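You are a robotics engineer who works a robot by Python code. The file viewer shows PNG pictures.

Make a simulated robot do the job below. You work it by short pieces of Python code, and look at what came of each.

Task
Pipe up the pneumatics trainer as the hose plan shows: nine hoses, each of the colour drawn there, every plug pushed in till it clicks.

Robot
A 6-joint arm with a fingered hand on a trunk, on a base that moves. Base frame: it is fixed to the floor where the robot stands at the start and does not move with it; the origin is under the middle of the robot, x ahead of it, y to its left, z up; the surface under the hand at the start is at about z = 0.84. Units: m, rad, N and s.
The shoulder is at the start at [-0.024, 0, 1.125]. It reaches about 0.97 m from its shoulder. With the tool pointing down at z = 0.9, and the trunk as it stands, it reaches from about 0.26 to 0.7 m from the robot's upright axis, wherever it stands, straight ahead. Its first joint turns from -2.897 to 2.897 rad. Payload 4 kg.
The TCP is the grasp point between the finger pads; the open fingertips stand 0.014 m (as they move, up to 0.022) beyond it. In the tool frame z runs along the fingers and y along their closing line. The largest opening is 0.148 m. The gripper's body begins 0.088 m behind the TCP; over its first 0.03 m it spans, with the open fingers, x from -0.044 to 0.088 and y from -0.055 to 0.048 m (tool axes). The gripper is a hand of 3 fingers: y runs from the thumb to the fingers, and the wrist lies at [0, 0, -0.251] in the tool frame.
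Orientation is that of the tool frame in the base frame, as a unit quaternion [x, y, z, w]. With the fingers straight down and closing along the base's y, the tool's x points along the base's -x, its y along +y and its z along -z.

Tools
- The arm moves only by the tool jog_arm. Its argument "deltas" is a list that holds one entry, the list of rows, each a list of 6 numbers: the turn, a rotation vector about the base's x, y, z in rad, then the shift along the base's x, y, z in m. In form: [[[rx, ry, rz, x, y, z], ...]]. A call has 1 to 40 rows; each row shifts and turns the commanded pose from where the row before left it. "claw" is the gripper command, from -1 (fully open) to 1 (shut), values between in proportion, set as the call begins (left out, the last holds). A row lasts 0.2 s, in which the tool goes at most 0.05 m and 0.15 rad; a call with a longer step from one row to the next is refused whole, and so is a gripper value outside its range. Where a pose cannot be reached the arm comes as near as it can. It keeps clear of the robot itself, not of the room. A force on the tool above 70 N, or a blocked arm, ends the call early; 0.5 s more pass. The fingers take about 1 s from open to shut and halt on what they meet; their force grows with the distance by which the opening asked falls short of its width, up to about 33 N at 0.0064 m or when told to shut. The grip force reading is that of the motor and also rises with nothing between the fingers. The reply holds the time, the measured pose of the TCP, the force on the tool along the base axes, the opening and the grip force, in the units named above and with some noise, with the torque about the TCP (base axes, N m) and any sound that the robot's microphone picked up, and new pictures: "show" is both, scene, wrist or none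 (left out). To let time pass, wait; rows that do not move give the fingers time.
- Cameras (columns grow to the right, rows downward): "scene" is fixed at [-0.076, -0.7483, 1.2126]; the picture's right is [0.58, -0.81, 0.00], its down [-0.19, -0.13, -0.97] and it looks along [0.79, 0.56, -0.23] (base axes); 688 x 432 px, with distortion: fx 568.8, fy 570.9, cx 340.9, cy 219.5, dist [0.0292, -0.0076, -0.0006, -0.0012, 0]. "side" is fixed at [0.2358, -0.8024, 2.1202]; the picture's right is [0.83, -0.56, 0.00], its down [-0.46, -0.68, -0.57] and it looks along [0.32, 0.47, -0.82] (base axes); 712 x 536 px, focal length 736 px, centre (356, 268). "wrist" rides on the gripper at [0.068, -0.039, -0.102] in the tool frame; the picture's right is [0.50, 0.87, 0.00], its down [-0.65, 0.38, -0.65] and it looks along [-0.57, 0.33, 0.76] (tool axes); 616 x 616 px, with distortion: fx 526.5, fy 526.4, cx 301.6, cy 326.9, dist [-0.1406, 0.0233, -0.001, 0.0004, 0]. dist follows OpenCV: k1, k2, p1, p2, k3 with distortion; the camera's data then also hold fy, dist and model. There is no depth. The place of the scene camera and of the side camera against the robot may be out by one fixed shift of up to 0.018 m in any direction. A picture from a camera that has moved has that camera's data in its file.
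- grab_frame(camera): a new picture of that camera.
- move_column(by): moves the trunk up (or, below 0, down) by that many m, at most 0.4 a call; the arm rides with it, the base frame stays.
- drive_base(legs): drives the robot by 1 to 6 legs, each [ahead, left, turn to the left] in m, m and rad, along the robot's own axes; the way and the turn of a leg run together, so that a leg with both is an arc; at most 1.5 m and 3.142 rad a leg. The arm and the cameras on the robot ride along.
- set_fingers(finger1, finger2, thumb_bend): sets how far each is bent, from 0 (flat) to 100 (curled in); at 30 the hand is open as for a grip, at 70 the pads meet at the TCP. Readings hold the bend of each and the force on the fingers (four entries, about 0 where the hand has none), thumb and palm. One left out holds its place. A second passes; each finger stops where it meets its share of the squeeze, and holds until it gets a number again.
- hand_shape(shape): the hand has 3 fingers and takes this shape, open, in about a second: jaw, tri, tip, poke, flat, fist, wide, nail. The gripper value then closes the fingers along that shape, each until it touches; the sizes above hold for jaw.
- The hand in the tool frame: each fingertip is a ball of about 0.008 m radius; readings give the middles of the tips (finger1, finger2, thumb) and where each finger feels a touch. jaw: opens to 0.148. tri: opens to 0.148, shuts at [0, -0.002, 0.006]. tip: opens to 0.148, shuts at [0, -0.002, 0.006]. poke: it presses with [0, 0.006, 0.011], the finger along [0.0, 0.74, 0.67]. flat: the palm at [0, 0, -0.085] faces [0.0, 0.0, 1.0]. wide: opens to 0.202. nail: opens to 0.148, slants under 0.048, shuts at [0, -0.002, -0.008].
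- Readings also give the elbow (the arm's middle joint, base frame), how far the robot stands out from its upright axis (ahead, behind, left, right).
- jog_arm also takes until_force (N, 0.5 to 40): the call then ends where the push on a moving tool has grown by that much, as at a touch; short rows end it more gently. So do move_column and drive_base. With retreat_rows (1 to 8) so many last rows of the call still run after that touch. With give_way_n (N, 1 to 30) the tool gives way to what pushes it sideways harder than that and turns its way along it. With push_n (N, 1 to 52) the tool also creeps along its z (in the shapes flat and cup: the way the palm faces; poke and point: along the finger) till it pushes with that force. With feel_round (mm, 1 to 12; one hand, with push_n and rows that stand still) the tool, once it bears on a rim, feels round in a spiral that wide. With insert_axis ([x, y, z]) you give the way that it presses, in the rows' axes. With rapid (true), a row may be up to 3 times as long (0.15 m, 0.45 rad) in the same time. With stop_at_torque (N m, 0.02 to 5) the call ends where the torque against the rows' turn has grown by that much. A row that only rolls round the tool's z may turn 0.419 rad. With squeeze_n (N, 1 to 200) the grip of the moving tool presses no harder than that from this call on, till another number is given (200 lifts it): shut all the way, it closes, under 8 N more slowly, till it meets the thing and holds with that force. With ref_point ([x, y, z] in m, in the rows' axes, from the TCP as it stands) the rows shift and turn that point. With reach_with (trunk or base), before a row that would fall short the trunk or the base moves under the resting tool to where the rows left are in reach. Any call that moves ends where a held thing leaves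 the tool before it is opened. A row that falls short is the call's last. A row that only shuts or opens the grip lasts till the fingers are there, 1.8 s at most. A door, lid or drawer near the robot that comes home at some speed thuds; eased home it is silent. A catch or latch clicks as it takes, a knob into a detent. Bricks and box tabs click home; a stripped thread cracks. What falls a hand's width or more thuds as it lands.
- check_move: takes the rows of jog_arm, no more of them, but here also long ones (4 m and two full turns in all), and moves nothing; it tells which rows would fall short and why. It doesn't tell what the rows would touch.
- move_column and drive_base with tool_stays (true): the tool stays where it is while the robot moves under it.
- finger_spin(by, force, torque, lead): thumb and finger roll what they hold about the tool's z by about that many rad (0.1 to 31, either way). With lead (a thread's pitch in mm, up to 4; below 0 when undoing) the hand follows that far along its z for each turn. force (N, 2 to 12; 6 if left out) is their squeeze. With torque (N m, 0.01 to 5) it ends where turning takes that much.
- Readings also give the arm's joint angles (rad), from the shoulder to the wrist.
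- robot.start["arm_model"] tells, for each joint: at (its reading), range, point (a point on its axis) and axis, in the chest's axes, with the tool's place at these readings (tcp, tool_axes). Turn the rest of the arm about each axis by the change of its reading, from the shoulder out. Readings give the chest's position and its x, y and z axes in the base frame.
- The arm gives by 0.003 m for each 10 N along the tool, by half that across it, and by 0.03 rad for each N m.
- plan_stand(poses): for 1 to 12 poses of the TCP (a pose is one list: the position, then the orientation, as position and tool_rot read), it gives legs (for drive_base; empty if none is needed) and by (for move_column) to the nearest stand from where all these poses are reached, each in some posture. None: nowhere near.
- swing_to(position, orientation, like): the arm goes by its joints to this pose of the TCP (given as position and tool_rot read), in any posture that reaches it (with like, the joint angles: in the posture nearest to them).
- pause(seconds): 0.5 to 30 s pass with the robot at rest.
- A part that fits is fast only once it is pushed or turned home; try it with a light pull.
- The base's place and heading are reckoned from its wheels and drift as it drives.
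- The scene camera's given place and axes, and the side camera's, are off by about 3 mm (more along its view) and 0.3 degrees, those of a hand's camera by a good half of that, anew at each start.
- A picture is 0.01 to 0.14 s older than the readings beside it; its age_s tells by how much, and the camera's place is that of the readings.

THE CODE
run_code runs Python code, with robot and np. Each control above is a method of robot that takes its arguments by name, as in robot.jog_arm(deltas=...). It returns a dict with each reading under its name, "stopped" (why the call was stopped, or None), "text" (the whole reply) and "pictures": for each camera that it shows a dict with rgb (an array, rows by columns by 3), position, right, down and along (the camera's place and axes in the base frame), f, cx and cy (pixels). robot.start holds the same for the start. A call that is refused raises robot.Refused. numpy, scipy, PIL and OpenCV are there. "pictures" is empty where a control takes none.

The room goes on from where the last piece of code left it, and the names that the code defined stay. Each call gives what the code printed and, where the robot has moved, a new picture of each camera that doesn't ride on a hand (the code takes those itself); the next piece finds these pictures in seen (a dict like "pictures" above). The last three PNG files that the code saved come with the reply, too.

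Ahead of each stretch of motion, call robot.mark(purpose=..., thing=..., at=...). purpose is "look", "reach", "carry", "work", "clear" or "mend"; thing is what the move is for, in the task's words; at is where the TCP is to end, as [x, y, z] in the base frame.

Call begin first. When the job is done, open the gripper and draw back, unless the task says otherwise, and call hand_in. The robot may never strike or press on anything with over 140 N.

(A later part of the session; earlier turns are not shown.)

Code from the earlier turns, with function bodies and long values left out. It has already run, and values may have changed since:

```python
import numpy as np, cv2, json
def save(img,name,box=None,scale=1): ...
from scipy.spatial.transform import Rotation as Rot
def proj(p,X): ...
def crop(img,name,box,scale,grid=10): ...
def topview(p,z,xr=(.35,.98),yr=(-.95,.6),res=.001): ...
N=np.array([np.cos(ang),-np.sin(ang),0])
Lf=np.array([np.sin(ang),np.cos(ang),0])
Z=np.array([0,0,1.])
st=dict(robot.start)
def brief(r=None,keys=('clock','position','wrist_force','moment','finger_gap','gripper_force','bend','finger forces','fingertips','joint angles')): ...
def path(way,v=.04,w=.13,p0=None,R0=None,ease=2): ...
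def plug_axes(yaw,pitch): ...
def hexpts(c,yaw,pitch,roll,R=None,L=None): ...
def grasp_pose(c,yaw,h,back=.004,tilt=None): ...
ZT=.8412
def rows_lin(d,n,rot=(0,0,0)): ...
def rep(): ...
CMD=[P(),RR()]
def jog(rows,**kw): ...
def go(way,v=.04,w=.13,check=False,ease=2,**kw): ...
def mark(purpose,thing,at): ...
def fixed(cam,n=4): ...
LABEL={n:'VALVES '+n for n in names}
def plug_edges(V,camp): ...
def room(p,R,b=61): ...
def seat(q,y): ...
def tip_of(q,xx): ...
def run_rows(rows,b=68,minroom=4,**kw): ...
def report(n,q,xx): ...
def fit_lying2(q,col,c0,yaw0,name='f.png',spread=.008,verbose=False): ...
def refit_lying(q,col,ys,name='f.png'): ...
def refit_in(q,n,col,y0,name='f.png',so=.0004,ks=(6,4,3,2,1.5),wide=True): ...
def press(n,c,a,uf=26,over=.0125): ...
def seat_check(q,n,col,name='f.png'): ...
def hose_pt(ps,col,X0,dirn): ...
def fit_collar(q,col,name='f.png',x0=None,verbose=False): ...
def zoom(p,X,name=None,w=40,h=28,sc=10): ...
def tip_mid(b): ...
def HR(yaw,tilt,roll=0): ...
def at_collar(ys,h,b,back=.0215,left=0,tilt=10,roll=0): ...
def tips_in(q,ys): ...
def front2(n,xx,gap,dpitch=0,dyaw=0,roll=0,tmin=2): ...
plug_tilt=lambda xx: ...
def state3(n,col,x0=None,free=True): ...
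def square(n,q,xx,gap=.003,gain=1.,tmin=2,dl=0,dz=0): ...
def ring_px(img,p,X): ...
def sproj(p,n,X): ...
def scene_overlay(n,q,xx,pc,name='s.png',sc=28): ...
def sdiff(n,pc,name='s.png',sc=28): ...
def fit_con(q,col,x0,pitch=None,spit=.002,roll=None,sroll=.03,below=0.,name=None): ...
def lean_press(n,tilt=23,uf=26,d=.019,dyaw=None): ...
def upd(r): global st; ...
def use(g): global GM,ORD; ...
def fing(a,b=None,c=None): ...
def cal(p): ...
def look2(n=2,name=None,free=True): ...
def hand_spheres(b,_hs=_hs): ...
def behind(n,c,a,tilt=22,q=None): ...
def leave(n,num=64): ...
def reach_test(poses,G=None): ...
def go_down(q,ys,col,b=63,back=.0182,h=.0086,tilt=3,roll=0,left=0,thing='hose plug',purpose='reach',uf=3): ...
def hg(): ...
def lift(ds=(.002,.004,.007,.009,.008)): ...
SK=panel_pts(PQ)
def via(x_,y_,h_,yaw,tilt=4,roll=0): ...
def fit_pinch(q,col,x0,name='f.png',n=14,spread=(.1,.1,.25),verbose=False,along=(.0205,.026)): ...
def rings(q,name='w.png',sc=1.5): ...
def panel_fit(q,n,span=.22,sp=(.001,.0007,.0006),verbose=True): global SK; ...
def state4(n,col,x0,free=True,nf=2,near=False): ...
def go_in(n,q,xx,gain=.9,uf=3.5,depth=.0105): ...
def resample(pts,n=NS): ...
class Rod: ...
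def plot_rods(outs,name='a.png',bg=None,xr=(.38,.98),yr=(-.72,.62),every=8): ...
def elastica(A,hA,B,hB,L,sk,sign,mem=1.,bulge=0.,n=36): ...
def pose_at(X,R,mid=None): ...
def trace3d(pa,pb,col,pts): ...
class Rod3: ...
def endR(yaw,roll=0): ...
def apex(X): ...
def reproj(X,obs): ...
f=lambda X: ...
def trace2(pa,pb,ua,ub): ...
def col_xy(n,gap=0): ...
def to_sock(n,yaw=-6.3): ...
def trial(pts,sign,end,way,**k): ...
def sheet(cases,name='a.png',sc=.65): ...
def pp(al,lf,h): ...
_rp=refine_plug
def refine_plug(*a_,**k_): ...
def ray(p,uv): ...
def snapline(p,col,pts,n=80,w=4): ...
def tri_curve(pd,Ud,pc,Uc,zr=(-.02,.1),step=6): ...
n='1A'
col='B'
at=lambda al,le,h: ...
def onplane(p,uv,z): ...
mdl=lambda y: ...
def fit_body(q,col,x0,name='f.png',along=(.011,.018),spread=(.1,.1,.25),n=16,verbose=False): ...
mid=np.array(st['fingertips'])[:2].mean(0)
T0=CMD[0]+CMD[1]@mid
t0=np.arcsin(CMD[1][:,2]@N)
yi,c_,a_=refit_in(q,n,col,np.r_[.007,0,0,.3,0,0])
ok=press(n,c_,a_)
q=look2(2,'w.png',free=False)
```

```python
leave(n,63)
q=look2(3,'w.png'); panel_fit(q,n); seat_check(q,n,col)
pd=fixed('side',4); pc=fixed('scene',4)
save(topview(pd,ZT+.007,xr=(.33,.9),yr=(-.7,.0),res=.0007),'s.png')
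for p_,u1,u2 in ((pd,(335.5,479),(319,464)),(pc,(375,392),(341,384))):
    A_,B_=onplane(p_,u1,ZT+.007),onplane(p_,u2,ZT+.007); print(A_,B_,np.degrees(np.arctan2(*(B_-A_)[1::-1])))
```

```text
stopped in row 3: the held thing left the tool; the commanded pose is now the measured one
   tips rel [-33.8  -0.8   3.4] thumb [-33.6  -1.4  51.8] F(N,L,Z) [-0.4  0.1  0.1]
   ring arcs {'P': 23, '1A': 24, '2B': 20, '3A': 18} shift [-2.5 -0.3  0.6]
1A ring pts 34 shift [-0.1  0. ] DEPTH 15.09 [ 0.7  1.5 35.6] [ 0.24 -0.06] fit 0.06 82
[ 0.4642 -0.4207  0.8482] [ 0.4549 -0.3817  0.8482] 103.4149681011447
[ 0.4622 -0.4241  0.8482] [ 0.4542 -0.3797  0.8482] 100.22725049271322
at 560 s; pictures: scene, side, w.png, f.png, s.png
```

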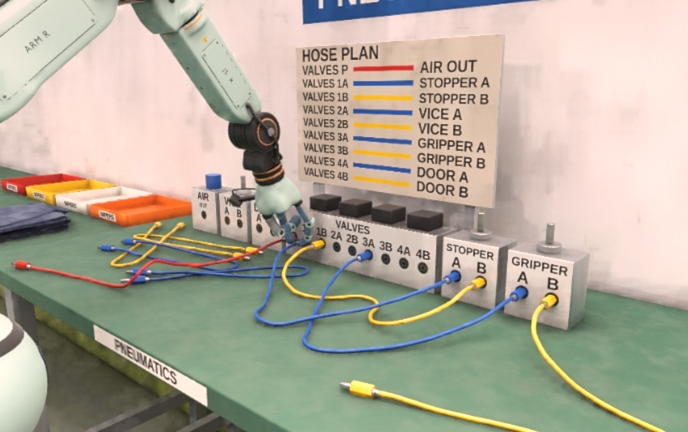

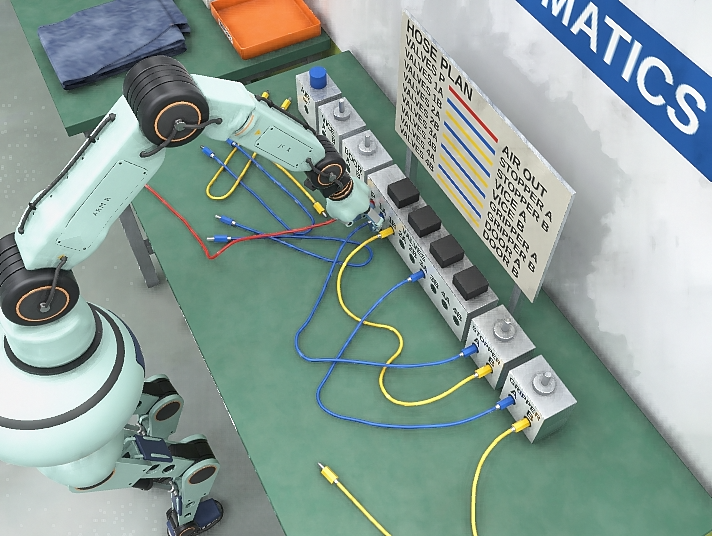

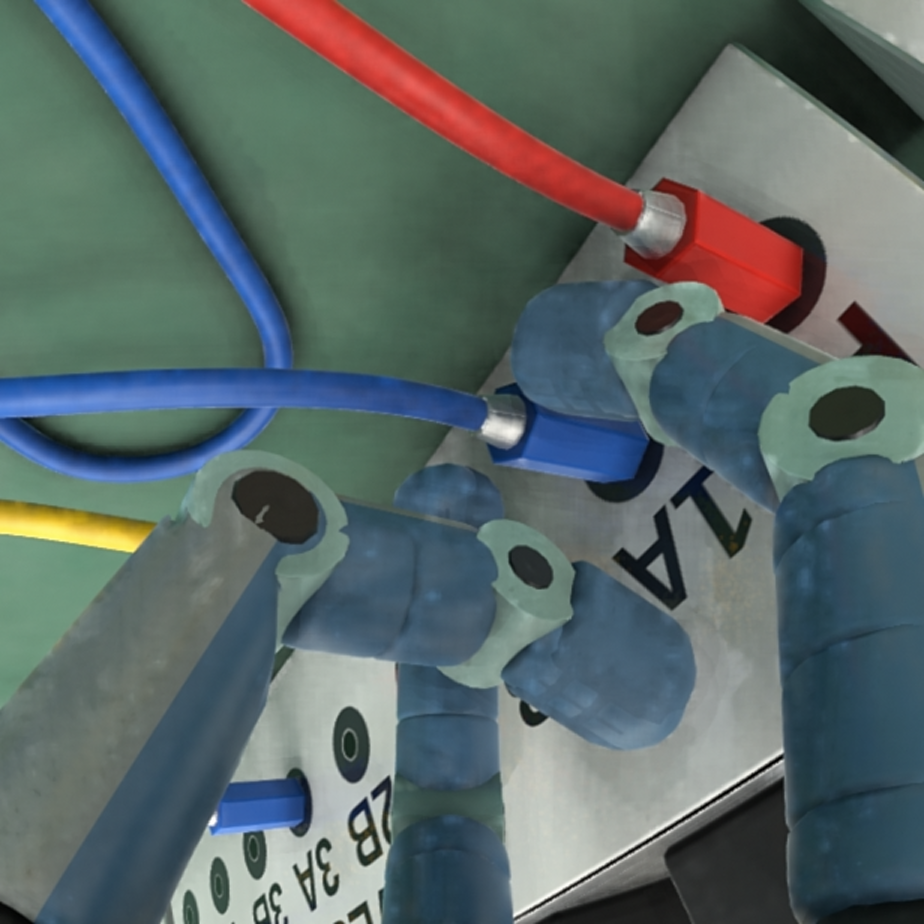

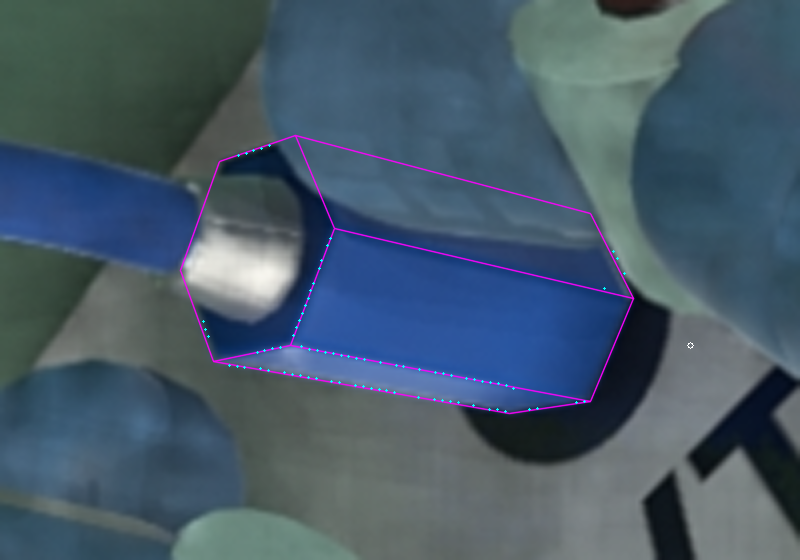

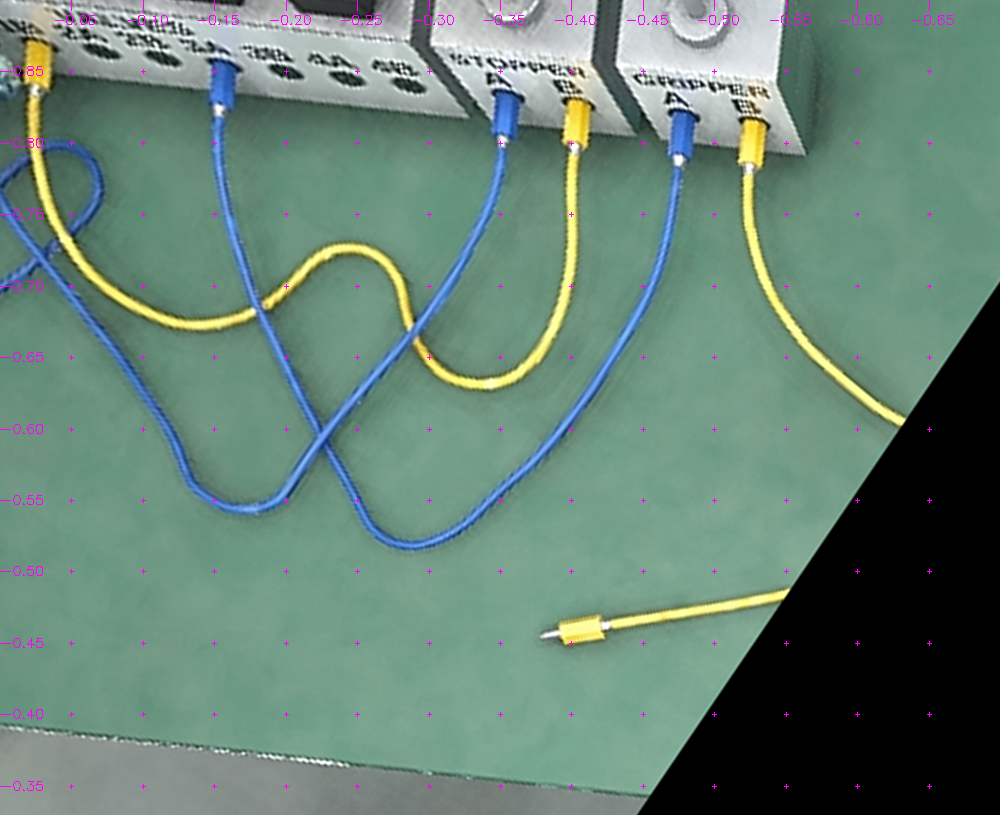

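```python
c0=np.array([.4595,-.406,ZT+.0072]); yaw0=np.radians(101); col='Y'
g,Rg=grasp_pose(c0,yaw0,c0[2]+.026,back=.012,tilt=np.radians(3))
way=[(CMD[0]-N*.02+Z*.035,CMD[1]),via(.70,-.08,.105,15,10),via(.53,-.33,.09,75,4),(g,Rg)]
mark('reach','yellow hose plug',g)
run_rows(path(way,.042,.14,p0=CMD[0],R0=CMD[1]),b=63)
q=look2(3,'w.png'); y=fit_lying2(q,col,c0,yaw0); ys=seat(q,y)
```

```text
18 rows, least room 28.7 every row is in reach
stopped: None | clock: 564.0 | wrist_force: [0.8, 0.2, -0.1] | bend: [63.0, 63.0, 100.0] | finger forces: [0.1, 0.1, 0.2, 0.0, 0.0, 0.0] | fingertips: [[0.0181, 0.0102, 0.0061], [-0.0176, 0.0102, 0.0059], [0.0006, 0.0286, -0.0385]] | joint angles: [1.068, 0.744, 0.0, 1.581, 0.178, 0.812, -2.951]
  >> ["joints allow a turn about the tool's z of: [5.934, 0.0]"]
plug [ 0.4564 -0.4079  0.849 ] height 7.8 yaw,pitch,roll [100.4   0.8   3.1] fit 0.09 60 cost 487
   seated [ 0.4565 -0.4077  0.8485] axis height 7.3
at 564 s; pictures: scene, side, w.png, f.png
```

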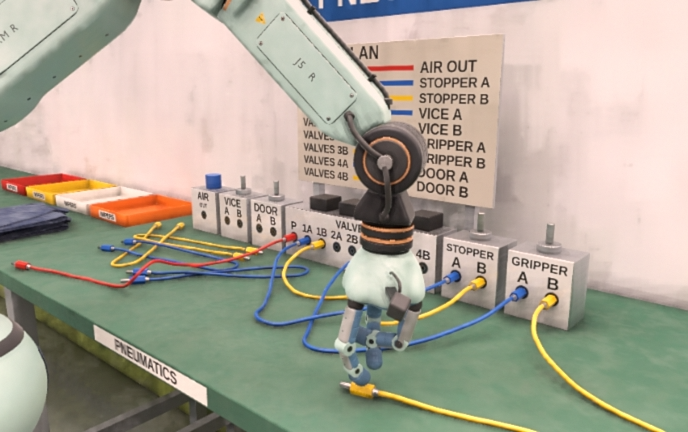

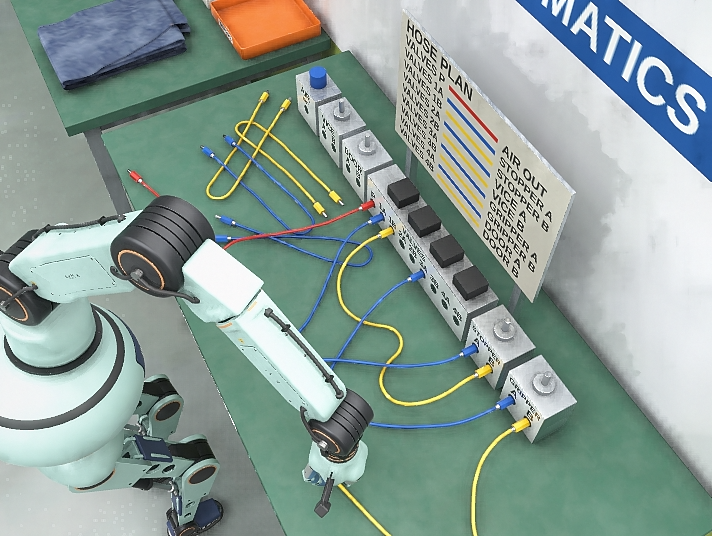

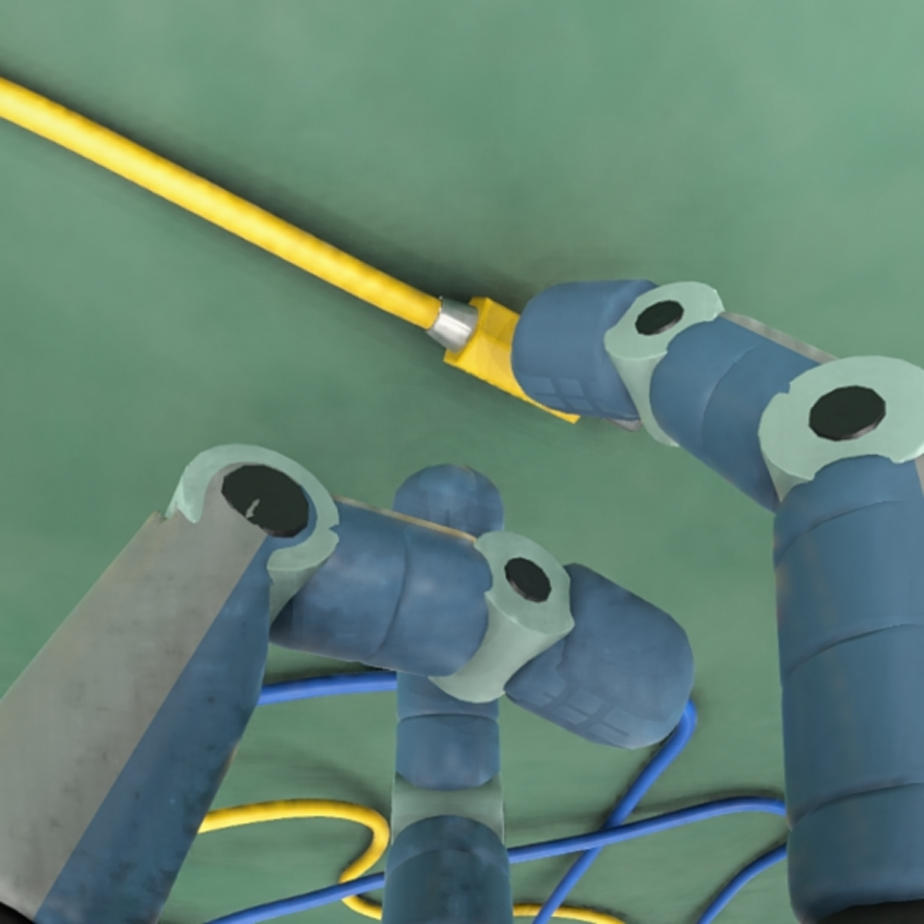

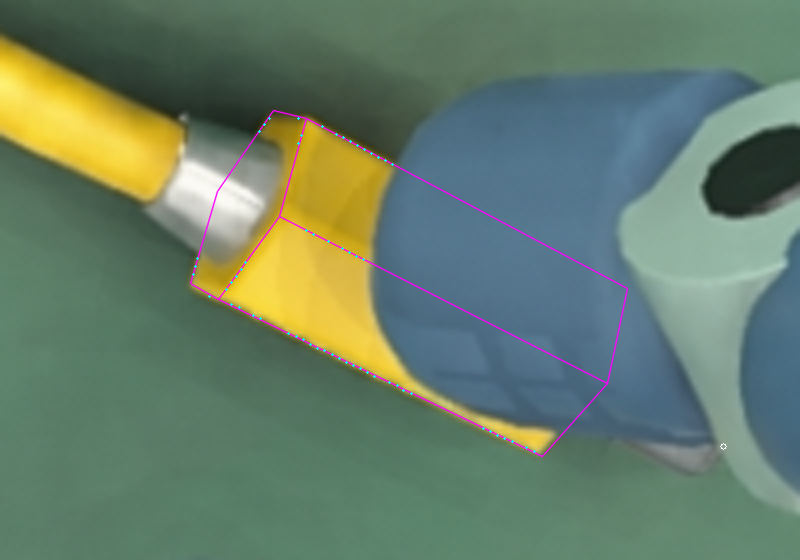

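```python
fing(65); ft=np.array(st['fingertips']); a,b_,_=plug_axes(ys[3],0); R1=HR(98,3,-.5); off=(CMD[0]-q['B'])*.4
at=lambda al,le,h: (pose_at(np.r_[ys[:2],ZT+h]+a*al+b_*le,R1)[0]+off,R1)
mark('reach','yellow hose plug',at(-.0185,0,.0086)[0])
go([at(-.019,0,.021),at(-.0185,0,.0082)],v=.006,w=.05,until_force=2.5,ease=1); brief(keys=('clock','wrist_force','finger forces','bend'))
q=look2(3,'w.png',free=False); y2=refit_lying(q,col,ys); r_=tips_in(q,y2)
```

```text
stopped: None | clock: 566.6 | wrist_force: [-0.6, -0.1, 2.5] | finger forces: [2.1, 0.0, 0.0, 0.1, 0.0, 0.0] | bend: [65.0, 65.0, 100.0]
  >> ['touch: [[0.0157, 0.0043, 0.0158], -, -]', "joints allow a turn about the tool's z of: [5.934, 0.0]"]
   refit [ 457.5 -407.5  848.5] free z off -1.0 [100.2   0.8  -7. ] fit 0.07 117
   tips (along,left,height) [[-17.5, 15.4, 8.7], [-19.1, -14.0, 9.0]]
at 567 s; pictures: scene, side, w.png, f.png
```

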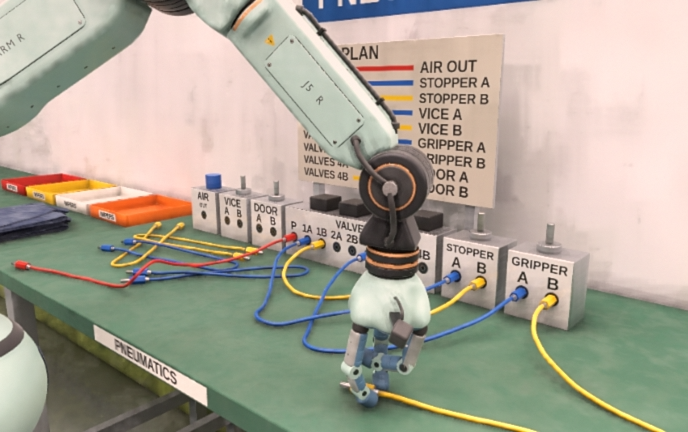

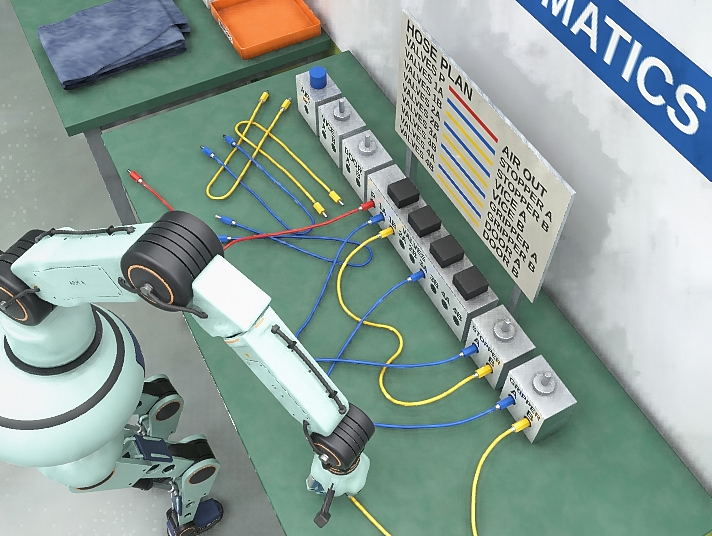

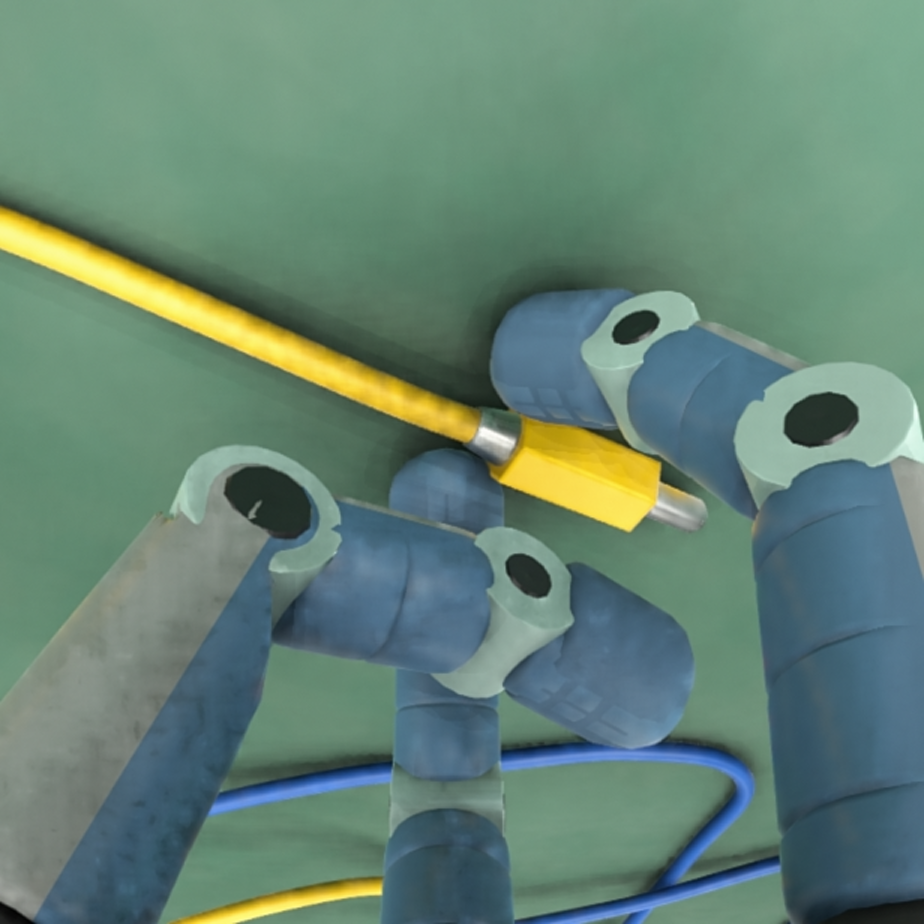

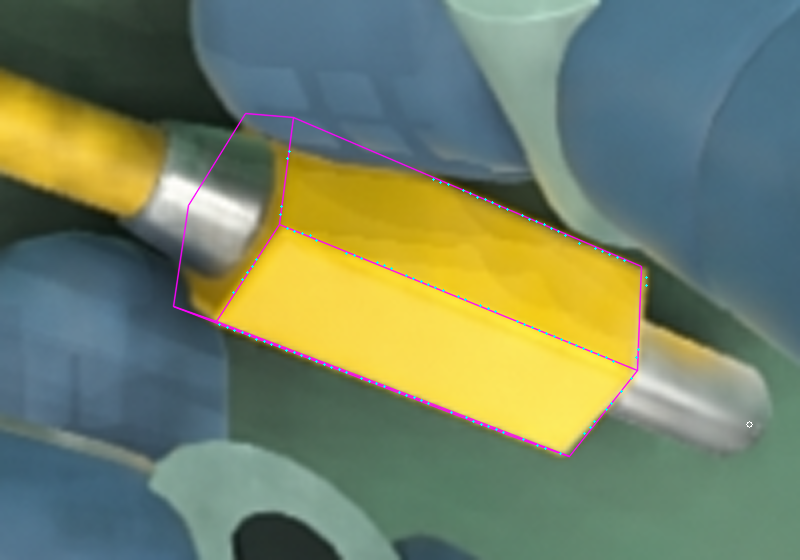

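```python
jog(rows_lin(-a*.0016,1)); fing(73); brief(keys=('clock','wrist_force','bend','fingertips','finger forces')); print(hg())
n='3B'; CUR=n; mark('carry','yellow hose plug to VALVES 3B',SK[n]-N*.065)
lift((.001,.002,.004,.007,.009,.008))
q=look2(3,'w.png'); xx=fit_collar(q,col)
```

```text
stopped: None | clock: 568.6 | wrist_force: [0.0, -1.0, 2.9] | bend: [71.0, 68.0, 100.0] | fingertips: [[0.005, 0.0041, 0.0053], [-0.0108, 0.0042, 0.0046], [0.0002, 0.0281, -0.0389]] | finger forces: [0.9, 1.1, 0.0, 0.0, 0.0, 0.1]
  >> ['mean force: [-0.43, 0.23, 2.1]', 'touch: [[0.0051, 0.0077, 0.0079], [-0.012, 0.0004, 0.0146], -]']
7.9
stopped: None | clock: 570.6 | position: [0.4608, -0.4365, 0.8862] | wrist_force: [-0.5, 0.3, -1.0] | bend: [70.0, 69.0, 100.0] | finger forces: [0.5, 0.0, 0.0, 0.0, 0.0, 0.0] | fingertips: [[0.0067, 0.004, 0.0061], [-0.0093, 0.0043, 0.0067], [0.0002, 0.0281, -0.0389]]
  >> ['touch: [[0.0067, 0.0111, 0.0061], -, -]', "joints allow a turn about the tool's z of: [5.934, 0.0]"]
half gap 8.0
at collar: centre [-0.2 26.4  9.6] along,side,below [22.4  0.   2.5] yaw,pitch,roll [-2.9  1.8  4.6] fit 0.03 50 sd [0.8 1.  1.4 1.1 1.5 6.9]
at 571 s; pictures: scene, side, w.png, f.png
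```

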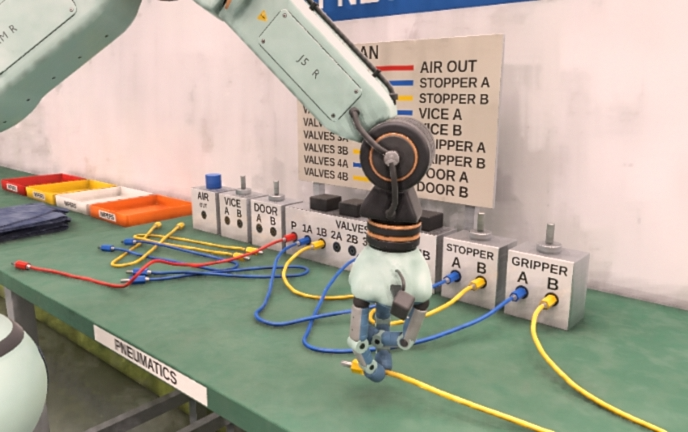

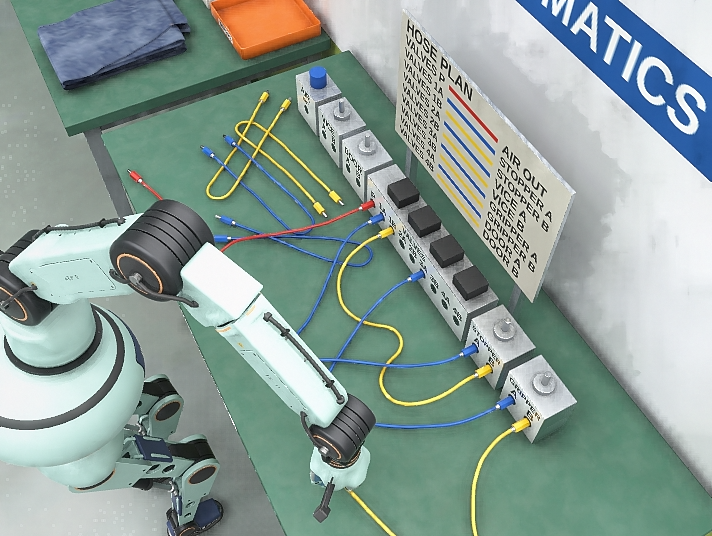

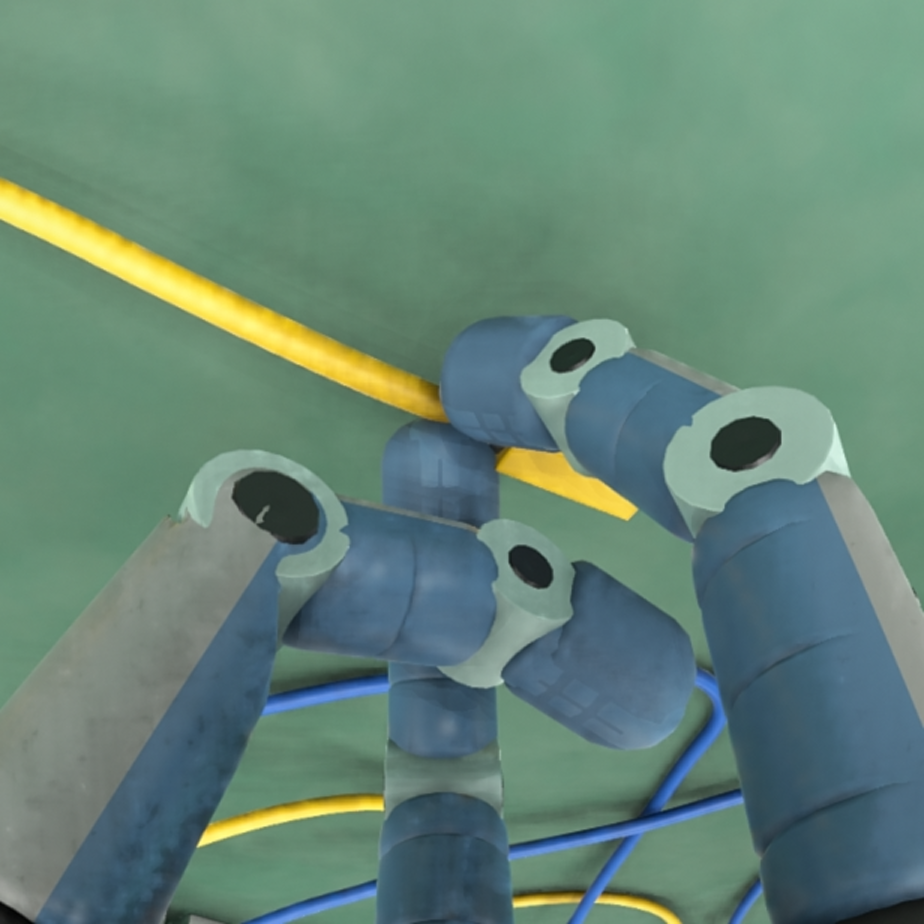

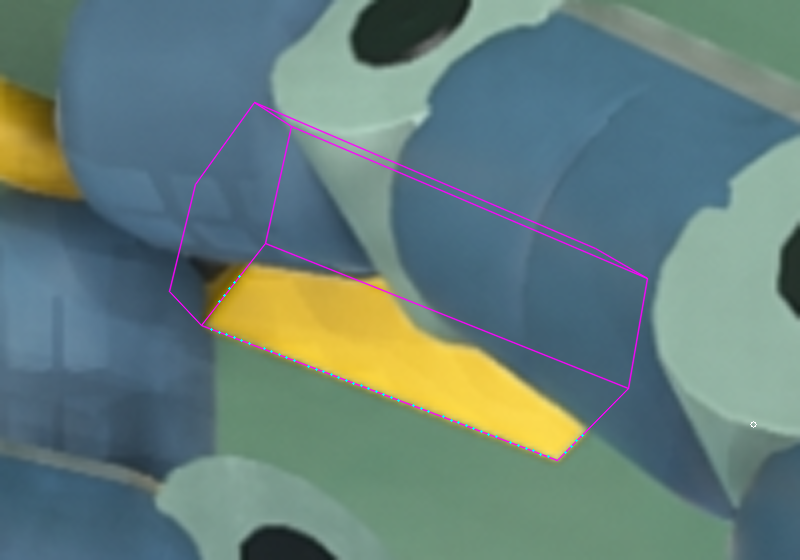

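```python
pc=fixed('scene',8); t3=q['B']+np.array(st['fingertips'])[:2]@q['Rt'].T; X=t3.mean(0); u=proj(pc,X)[0].astype(int); sc=16; box=(u[0]-40,u[1]-22,u[0]+30,u[1]+22)
im0=crop(pc['rgb'],None,box,sc,0); im=im0.copy(); f=lambda v: tuple(np.round((v-box[:2]+.5)*sc-.5).astype(int))
V=q['T']+hexpts(xx[:3],np.pi/2+xx[3],xx[4],xx[5])@q['Rt'].T; uv=proj(pc,V)
for i,j,s in plug_edges(V,pc['position']): cv2.line(im,f(uv[i]),f(uv[j]),(255,0,255),1,cv2.LINE_AA)
for t in t3: cv2.circle(im,f(proj(pc,t)[0]),int(.0088*pc['f']/((t-pc['position'])@pc['along'])*sc),(255,0,0),1)
t,aw=tip_of(q,xx); e=proj(pc,[t,t-aw*.09]); cv2.line(im,f(e[0]),f(e[1]),(0,255,255),1)
print((proj(pc,[X,X+Z*.001])@[0,1])*sc); save(im,'s.png')
```

```text
[5913.3656 5900.9393]
at 571 s; pictures: s.png
```

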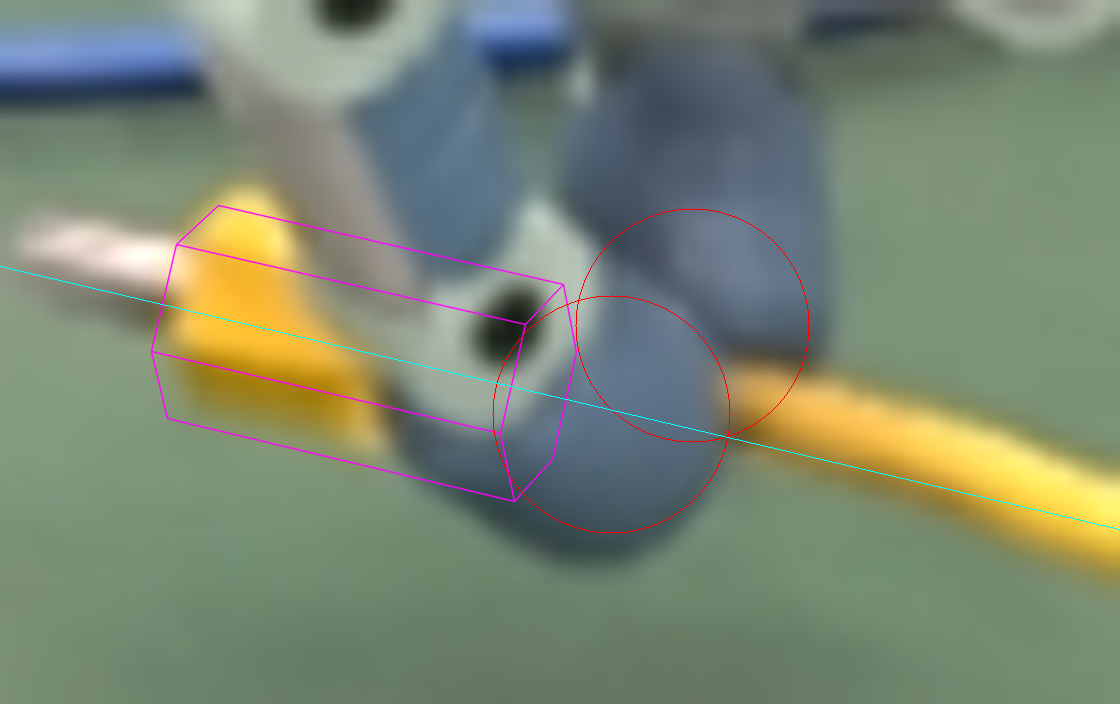

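```python
pf,Rf=front2(n,xx,.014)
way=[via(.475,-.36,.052,85,3),via(.55,-.275,.068,52,3),via(.65,-.222,.068,16,3),via(.725,-.206,.056,-2,3),(pf,Rf)]
mark('carry','yellow hose plug to VALVES 3B',pf)
r=run_rows(path(way,.027,.11,p0=CMD[0],R0=CMD[1]),b=69); print(hg())
q,xx=state4(n,col,xx)
if xx is not None: pc=fixed('scene',4); scene_overlay(n,q,xx,pc)
```

```text
21 rows, least room 37.6 every row is in reach
stopped: None | clock: 575.4 | wrist_force: [0.1, -1.0, -0.9] | bend: [70.0, 70.0, 100.0] | finger forces: [0.7, 0.1, 0.0, 0.1, 0.0, 0.0] | fingertips: [[0.0092, 0.0039, 0.0046], [-0.0071, 0.0059, 0.0065], [0.0002, 0.0284, -0.0405]] | joint angles: [0.443, 0.794, 0.0, 1.311, 0.093, 0.888, -0.379]
  >> ['touch: [[0.0087, 0.0104, 0.0035], -, -]', "joints allow a turn about the tool's z of: [3.316, -2.618]"]
8.3
   ring arcs {'3A': 13, '4B': 6, 'SB': 18} shift [-1.1 -0.1 -0. ]
Traceback (most recent call last):
  File "code275", line 5, in <module>
    q,xx=state4(n,col,xx)
         ~~~~~~^^^^^^^^^^
  File "code192", line 2, in state4
    q=look2(nf,free=free); panel_fit(q,n); xx=fit_pinch(q,col,x0,**(dict(n=5,spread=(.04,.04,.08)) if near else {}))
                                              ~~~~~~~~~^^^^^^^^^^^^^^^^^^^^^^^^^^^^^^^^^^^^^^^^^^^^^^^^^^^^^^^^^^^^^
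  File "code190", line 12, in fit_pinch
    b=best_fit(q,col,mdl,inits,lambda y:np.tile(pv(y)*.4/3,9),ks=(5,3,2,1.5),pen=lambda y:2*(pv(y)**2).sum(),verbose=verbose)
  File "code113", line 27, in best_fit
    if r[3] is None: continue
       ~^^^
TypeError: 'NoneType' object is not subscriptable
at 576 s; pictures: scene, side
```

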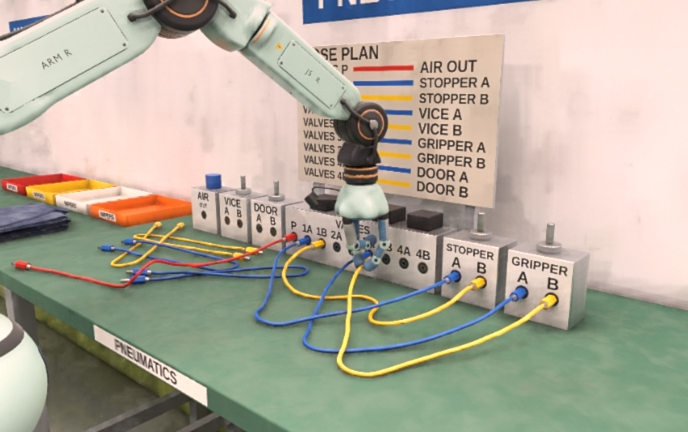

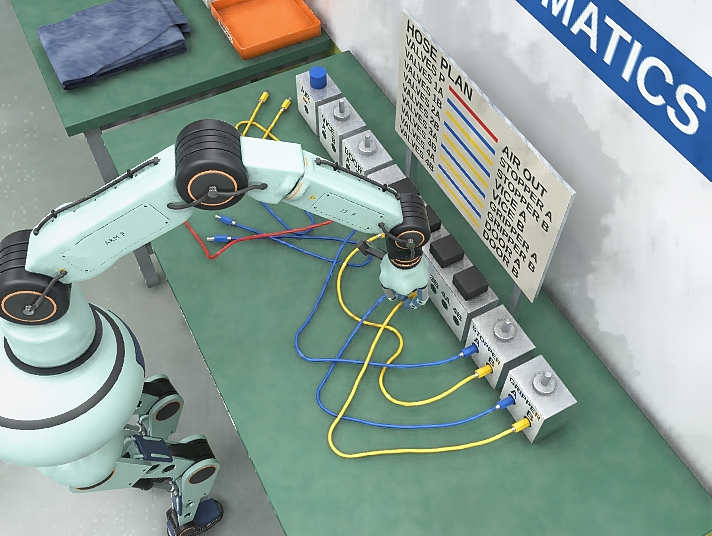

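```python
def refine_plug(q,col,mdl,y0,*a_,**k_):
    try: return _rp(q,col,mdl,y0,*a_,**k_)
    except cv2.error: return (np.array(y0),[],9.,None)
q,xx2=state4(n,col,xx)
if xx2 is not None: pc=fixed('scene',4); scene_overlay(n,q,xx2,pc)
```

```text
ring arcs {'3A': 12, '4B': 15, 'SB': 18} shift [-1.  -0.1 -0. ]
   pinch fit: along,left,up [27.7  0.3 -0.3] yaw,pitch,roll [-1.8 14.8 -7.7] fit 0.03 31 cost 874 sd [ 46.1  24.4  67.3  99.7 122.3  26.4]
tip rel 3B [-10.4   4.  -10.2] meets face at [  4.3 -12.5] dir left,up deg [  1.8 -12.7] room 37.2
   grip along,below 27.7 0.4
   zoom px per mm: Z [  0.2 -14.1] L [-11.6  -2.9] N [ 9.  -3.4]
at 576 s; pictures: f.png, w.png, s.png
```

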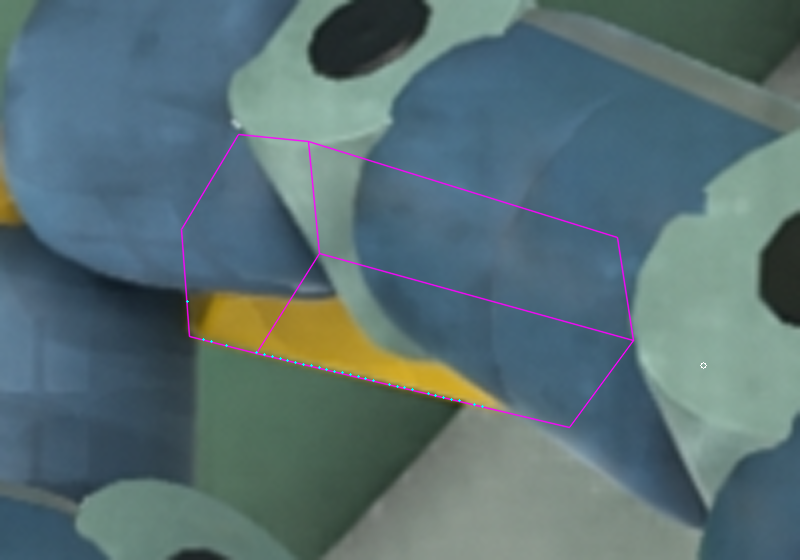

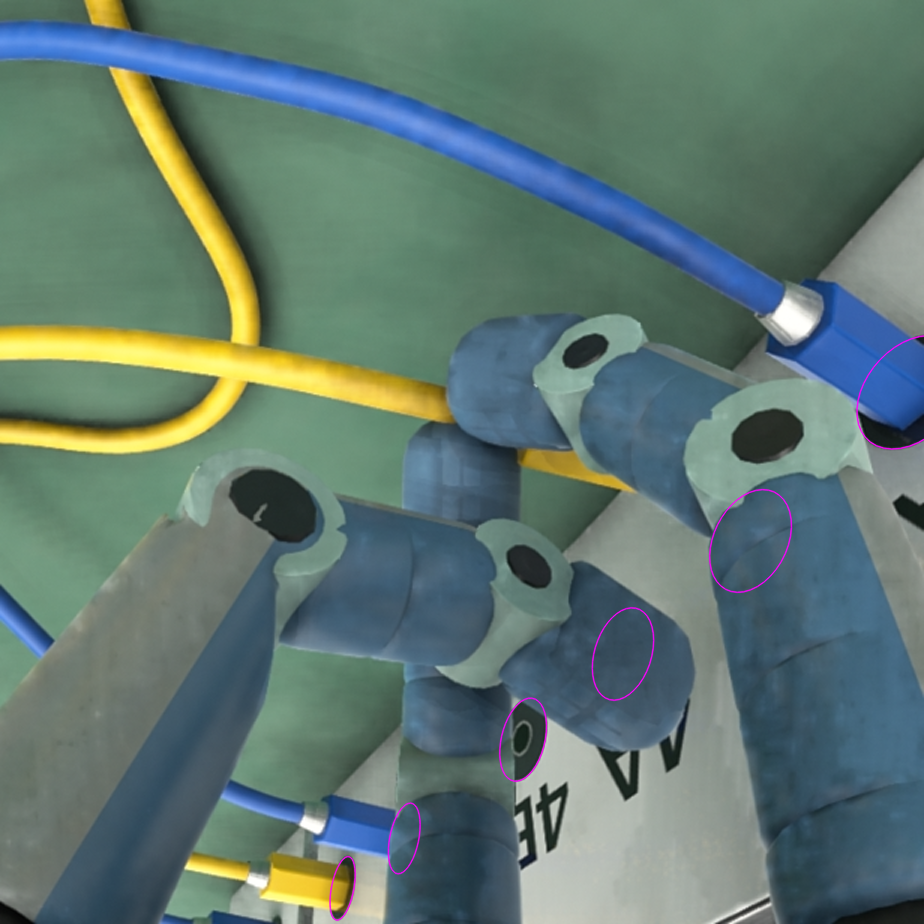

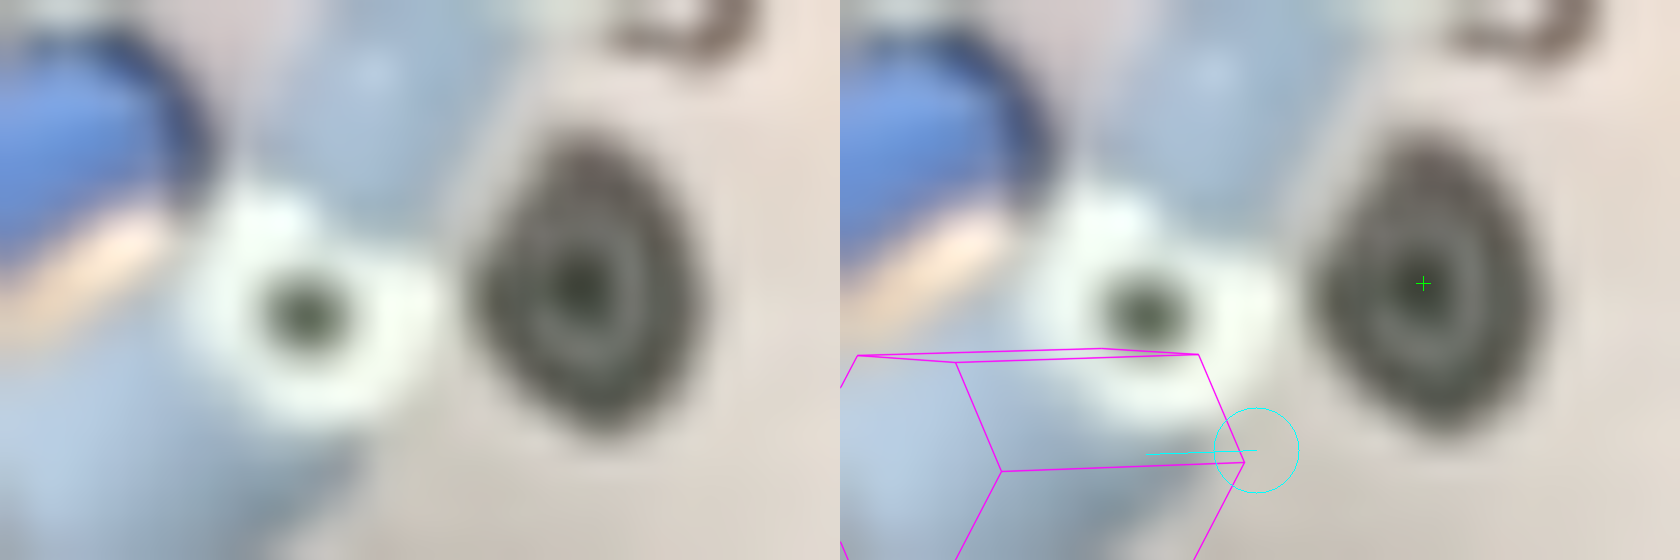

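```python
pc=fixed('scene',8); pd=fixed('side',8); X=q['B']+q['Rt']@np.array([0,.02,.006])
save(np.vstack([zoom(pc,X,None,32,20,16),zoom(pd,X,None,32,20,16)]),'s.png')
```

```text
at 576 s; pictures: s.png
```

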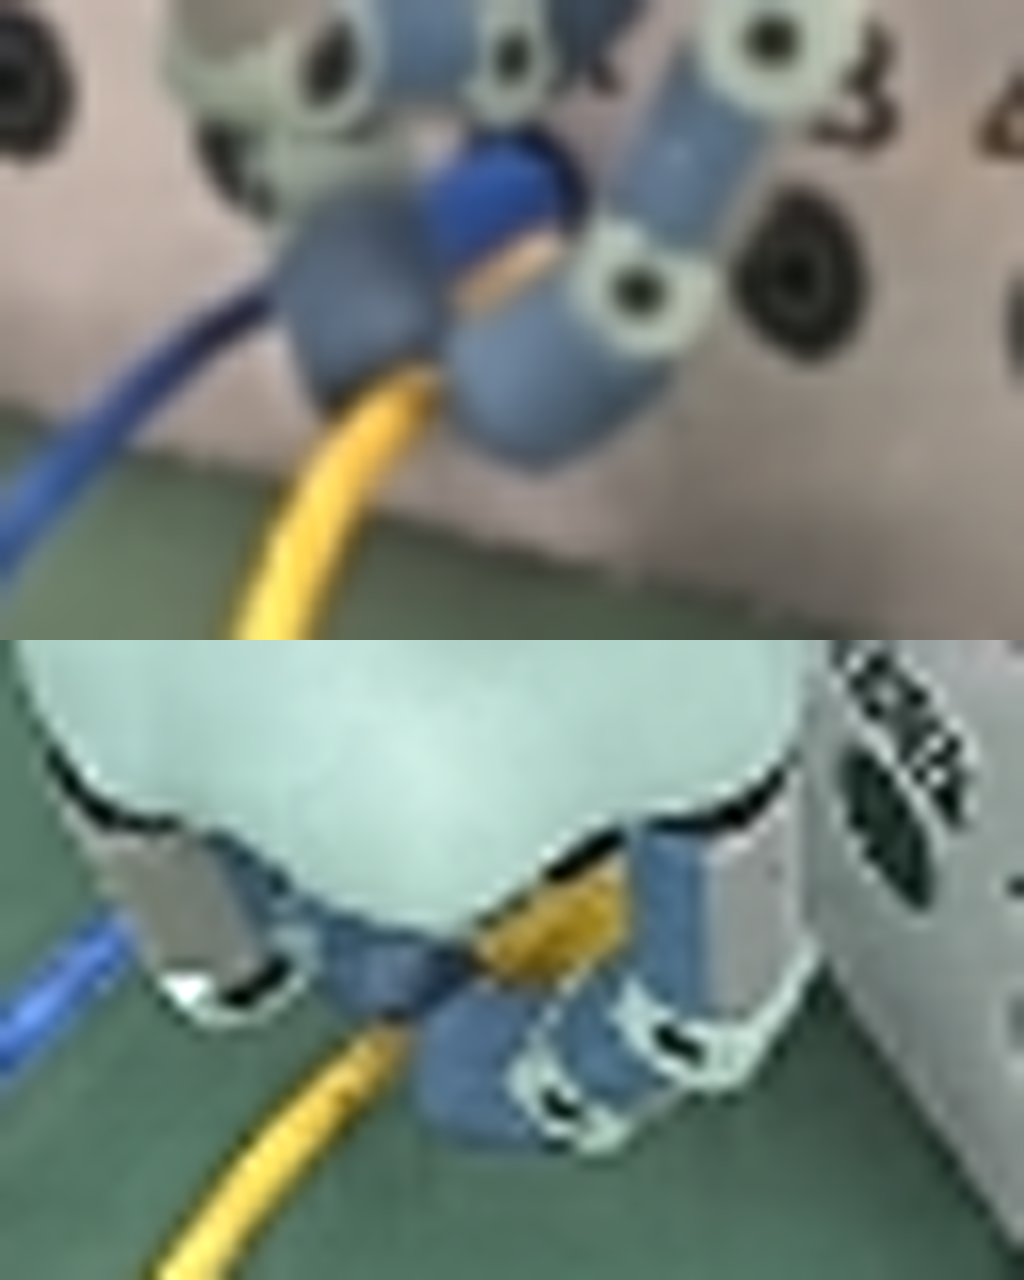

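```python
mid=np.array(st['fingertips'])[:2].mean(0); M=q['T']+q['Rt']@mid; B3_=np.array([N,Lf,Z])
def shifted(p,n):
    return p
hp=[]
for d in (.012,.02,.028,.036,.048,.06):
    dn=N*np.cos(.25)+Lf*np.sin(.25); X0=M-dn*d-Z*.002
    X,e=hose_pt([q,pc],'Y',X0,dn); X2,e2=hose_pt([q,pd,pc],'Y',X0,dn); hp.append(X); print(((X-M)@B3_.T*1e3).round(1),((X2-M)@B3_.T*1e3).round(1),e2)
def over(p,n,V,box,sc,col=(255,0,255),sp=False):
    im=crop(p['rgb'],None,box,sc,0); f=lambda v: tuple(np.round((v-box[:2]+.5)*sc-.5).astype(int)); uv=sproj(p,n,V) if sp else proj(p,V)
    for i,j,s in plug_edges(V,p['position']): cv2.line(im,f(uv[i]),f(uv[j]),col,1,cv2.LINE_AA)
    return im
rowsI=[]; cands=[]
for pit in (-6,0,6):
    x0=np.r_[mid+np.array([.005,.022,.002]),np.radians([-12,pit,5])]
    y_,O,md=fit_con(q,col,x0,pitch=np.radians(pit),roll=np.radians(8),sroll=.1,below=.0015); cands.append(y_); print(pit,np.degrees(y_[3:]).round(1),len(O),md); report(n,q,y_)
    V=q['T']+hexpts(y_[:3],np.pi/2+y_[3],y_[4],y_[5])@q['Rt'].T; ims=[]
    for p_,sp in ((pc,True),(pd,False)):
        u=proj(p_,V.mean(0))[0].astype(int); ims.append(over(p_,n,V,np.array((u[0]-16,u[1]-10,u[0]+16,u[1]+10)),16,sp=sp))
    u=proj(q,V.mean(0))[0].astype(int); ims.append(over(q,n,V,np.array((u[0]-64,u[1]-40,u[0]+64,u[1]+40)),4)); rowsI.append(np.hstack(ims))
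save(np.vstack(rowsI),'s.png')
```

```text
[-11.4  -3.8  -2.4] [-11.4  -4.   -2.5] [ 0.2 -0.3  0.3]
[-19.1  -6.2  -3.5] [-19.   -6.4  -3.6] [ 0.1 -0.2  0.2]
[-26.5  -9.3  -5.4] [-26.5  -9.4  -5.5] [-0.1  0.1 -0.1]
[-34.  -12.4  -7. ] [-34.  -12.5  -7.1] [ 0.1 -0.2  0.1]
[-45.  -17.9 -10. ] [-44.9 -18.2 -10.2] [ 0.1 -0.3  0.2]
[-55.9 -23.7 -12.7] [-55.2 -26.5 -14. ] [ 1.6 -3.5  3. ]
-6 [-18.  -6.   8.] 0 9
tip rel 3B [55.9 41.7 19.5] meets face at [23.5 11.2] dir left,up deg [17.8  8. ] room 37.2
   grip along,below 99.9 1.5
0 [-13.1  -0.    9.9] 36 0.038200101937419254
tip rel 3B [-14.2  14.2   2.8] meets face at [17.5  3.3] dir left,up deg [13.1  2.1] room 37.2
   grip along,below 23.8 2.0
6 [-8.6  6.   8.8] 33 0.0386728382126708
tip rel 3B [-13.3  10.   -2.8] meets face at [12.  -3.7] dir left,up deg [ 8.6 -3.9] room 37.2
   grip along,below 24.1 1.9
Traceback (most recent call last):
  File "code278", line 20, in <module>
    save(np.vstack(rowsI),'s.png')
         ~~~~~~~~~^^^^^^^
ValueError: all the input array dimensions except for the concatenation axis must match exactly, but along dimension 1, the array at index 0 has size 1100 and the array at index 1 has size 1536
at 576 s; pictures: none, as the robot has not moved
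```

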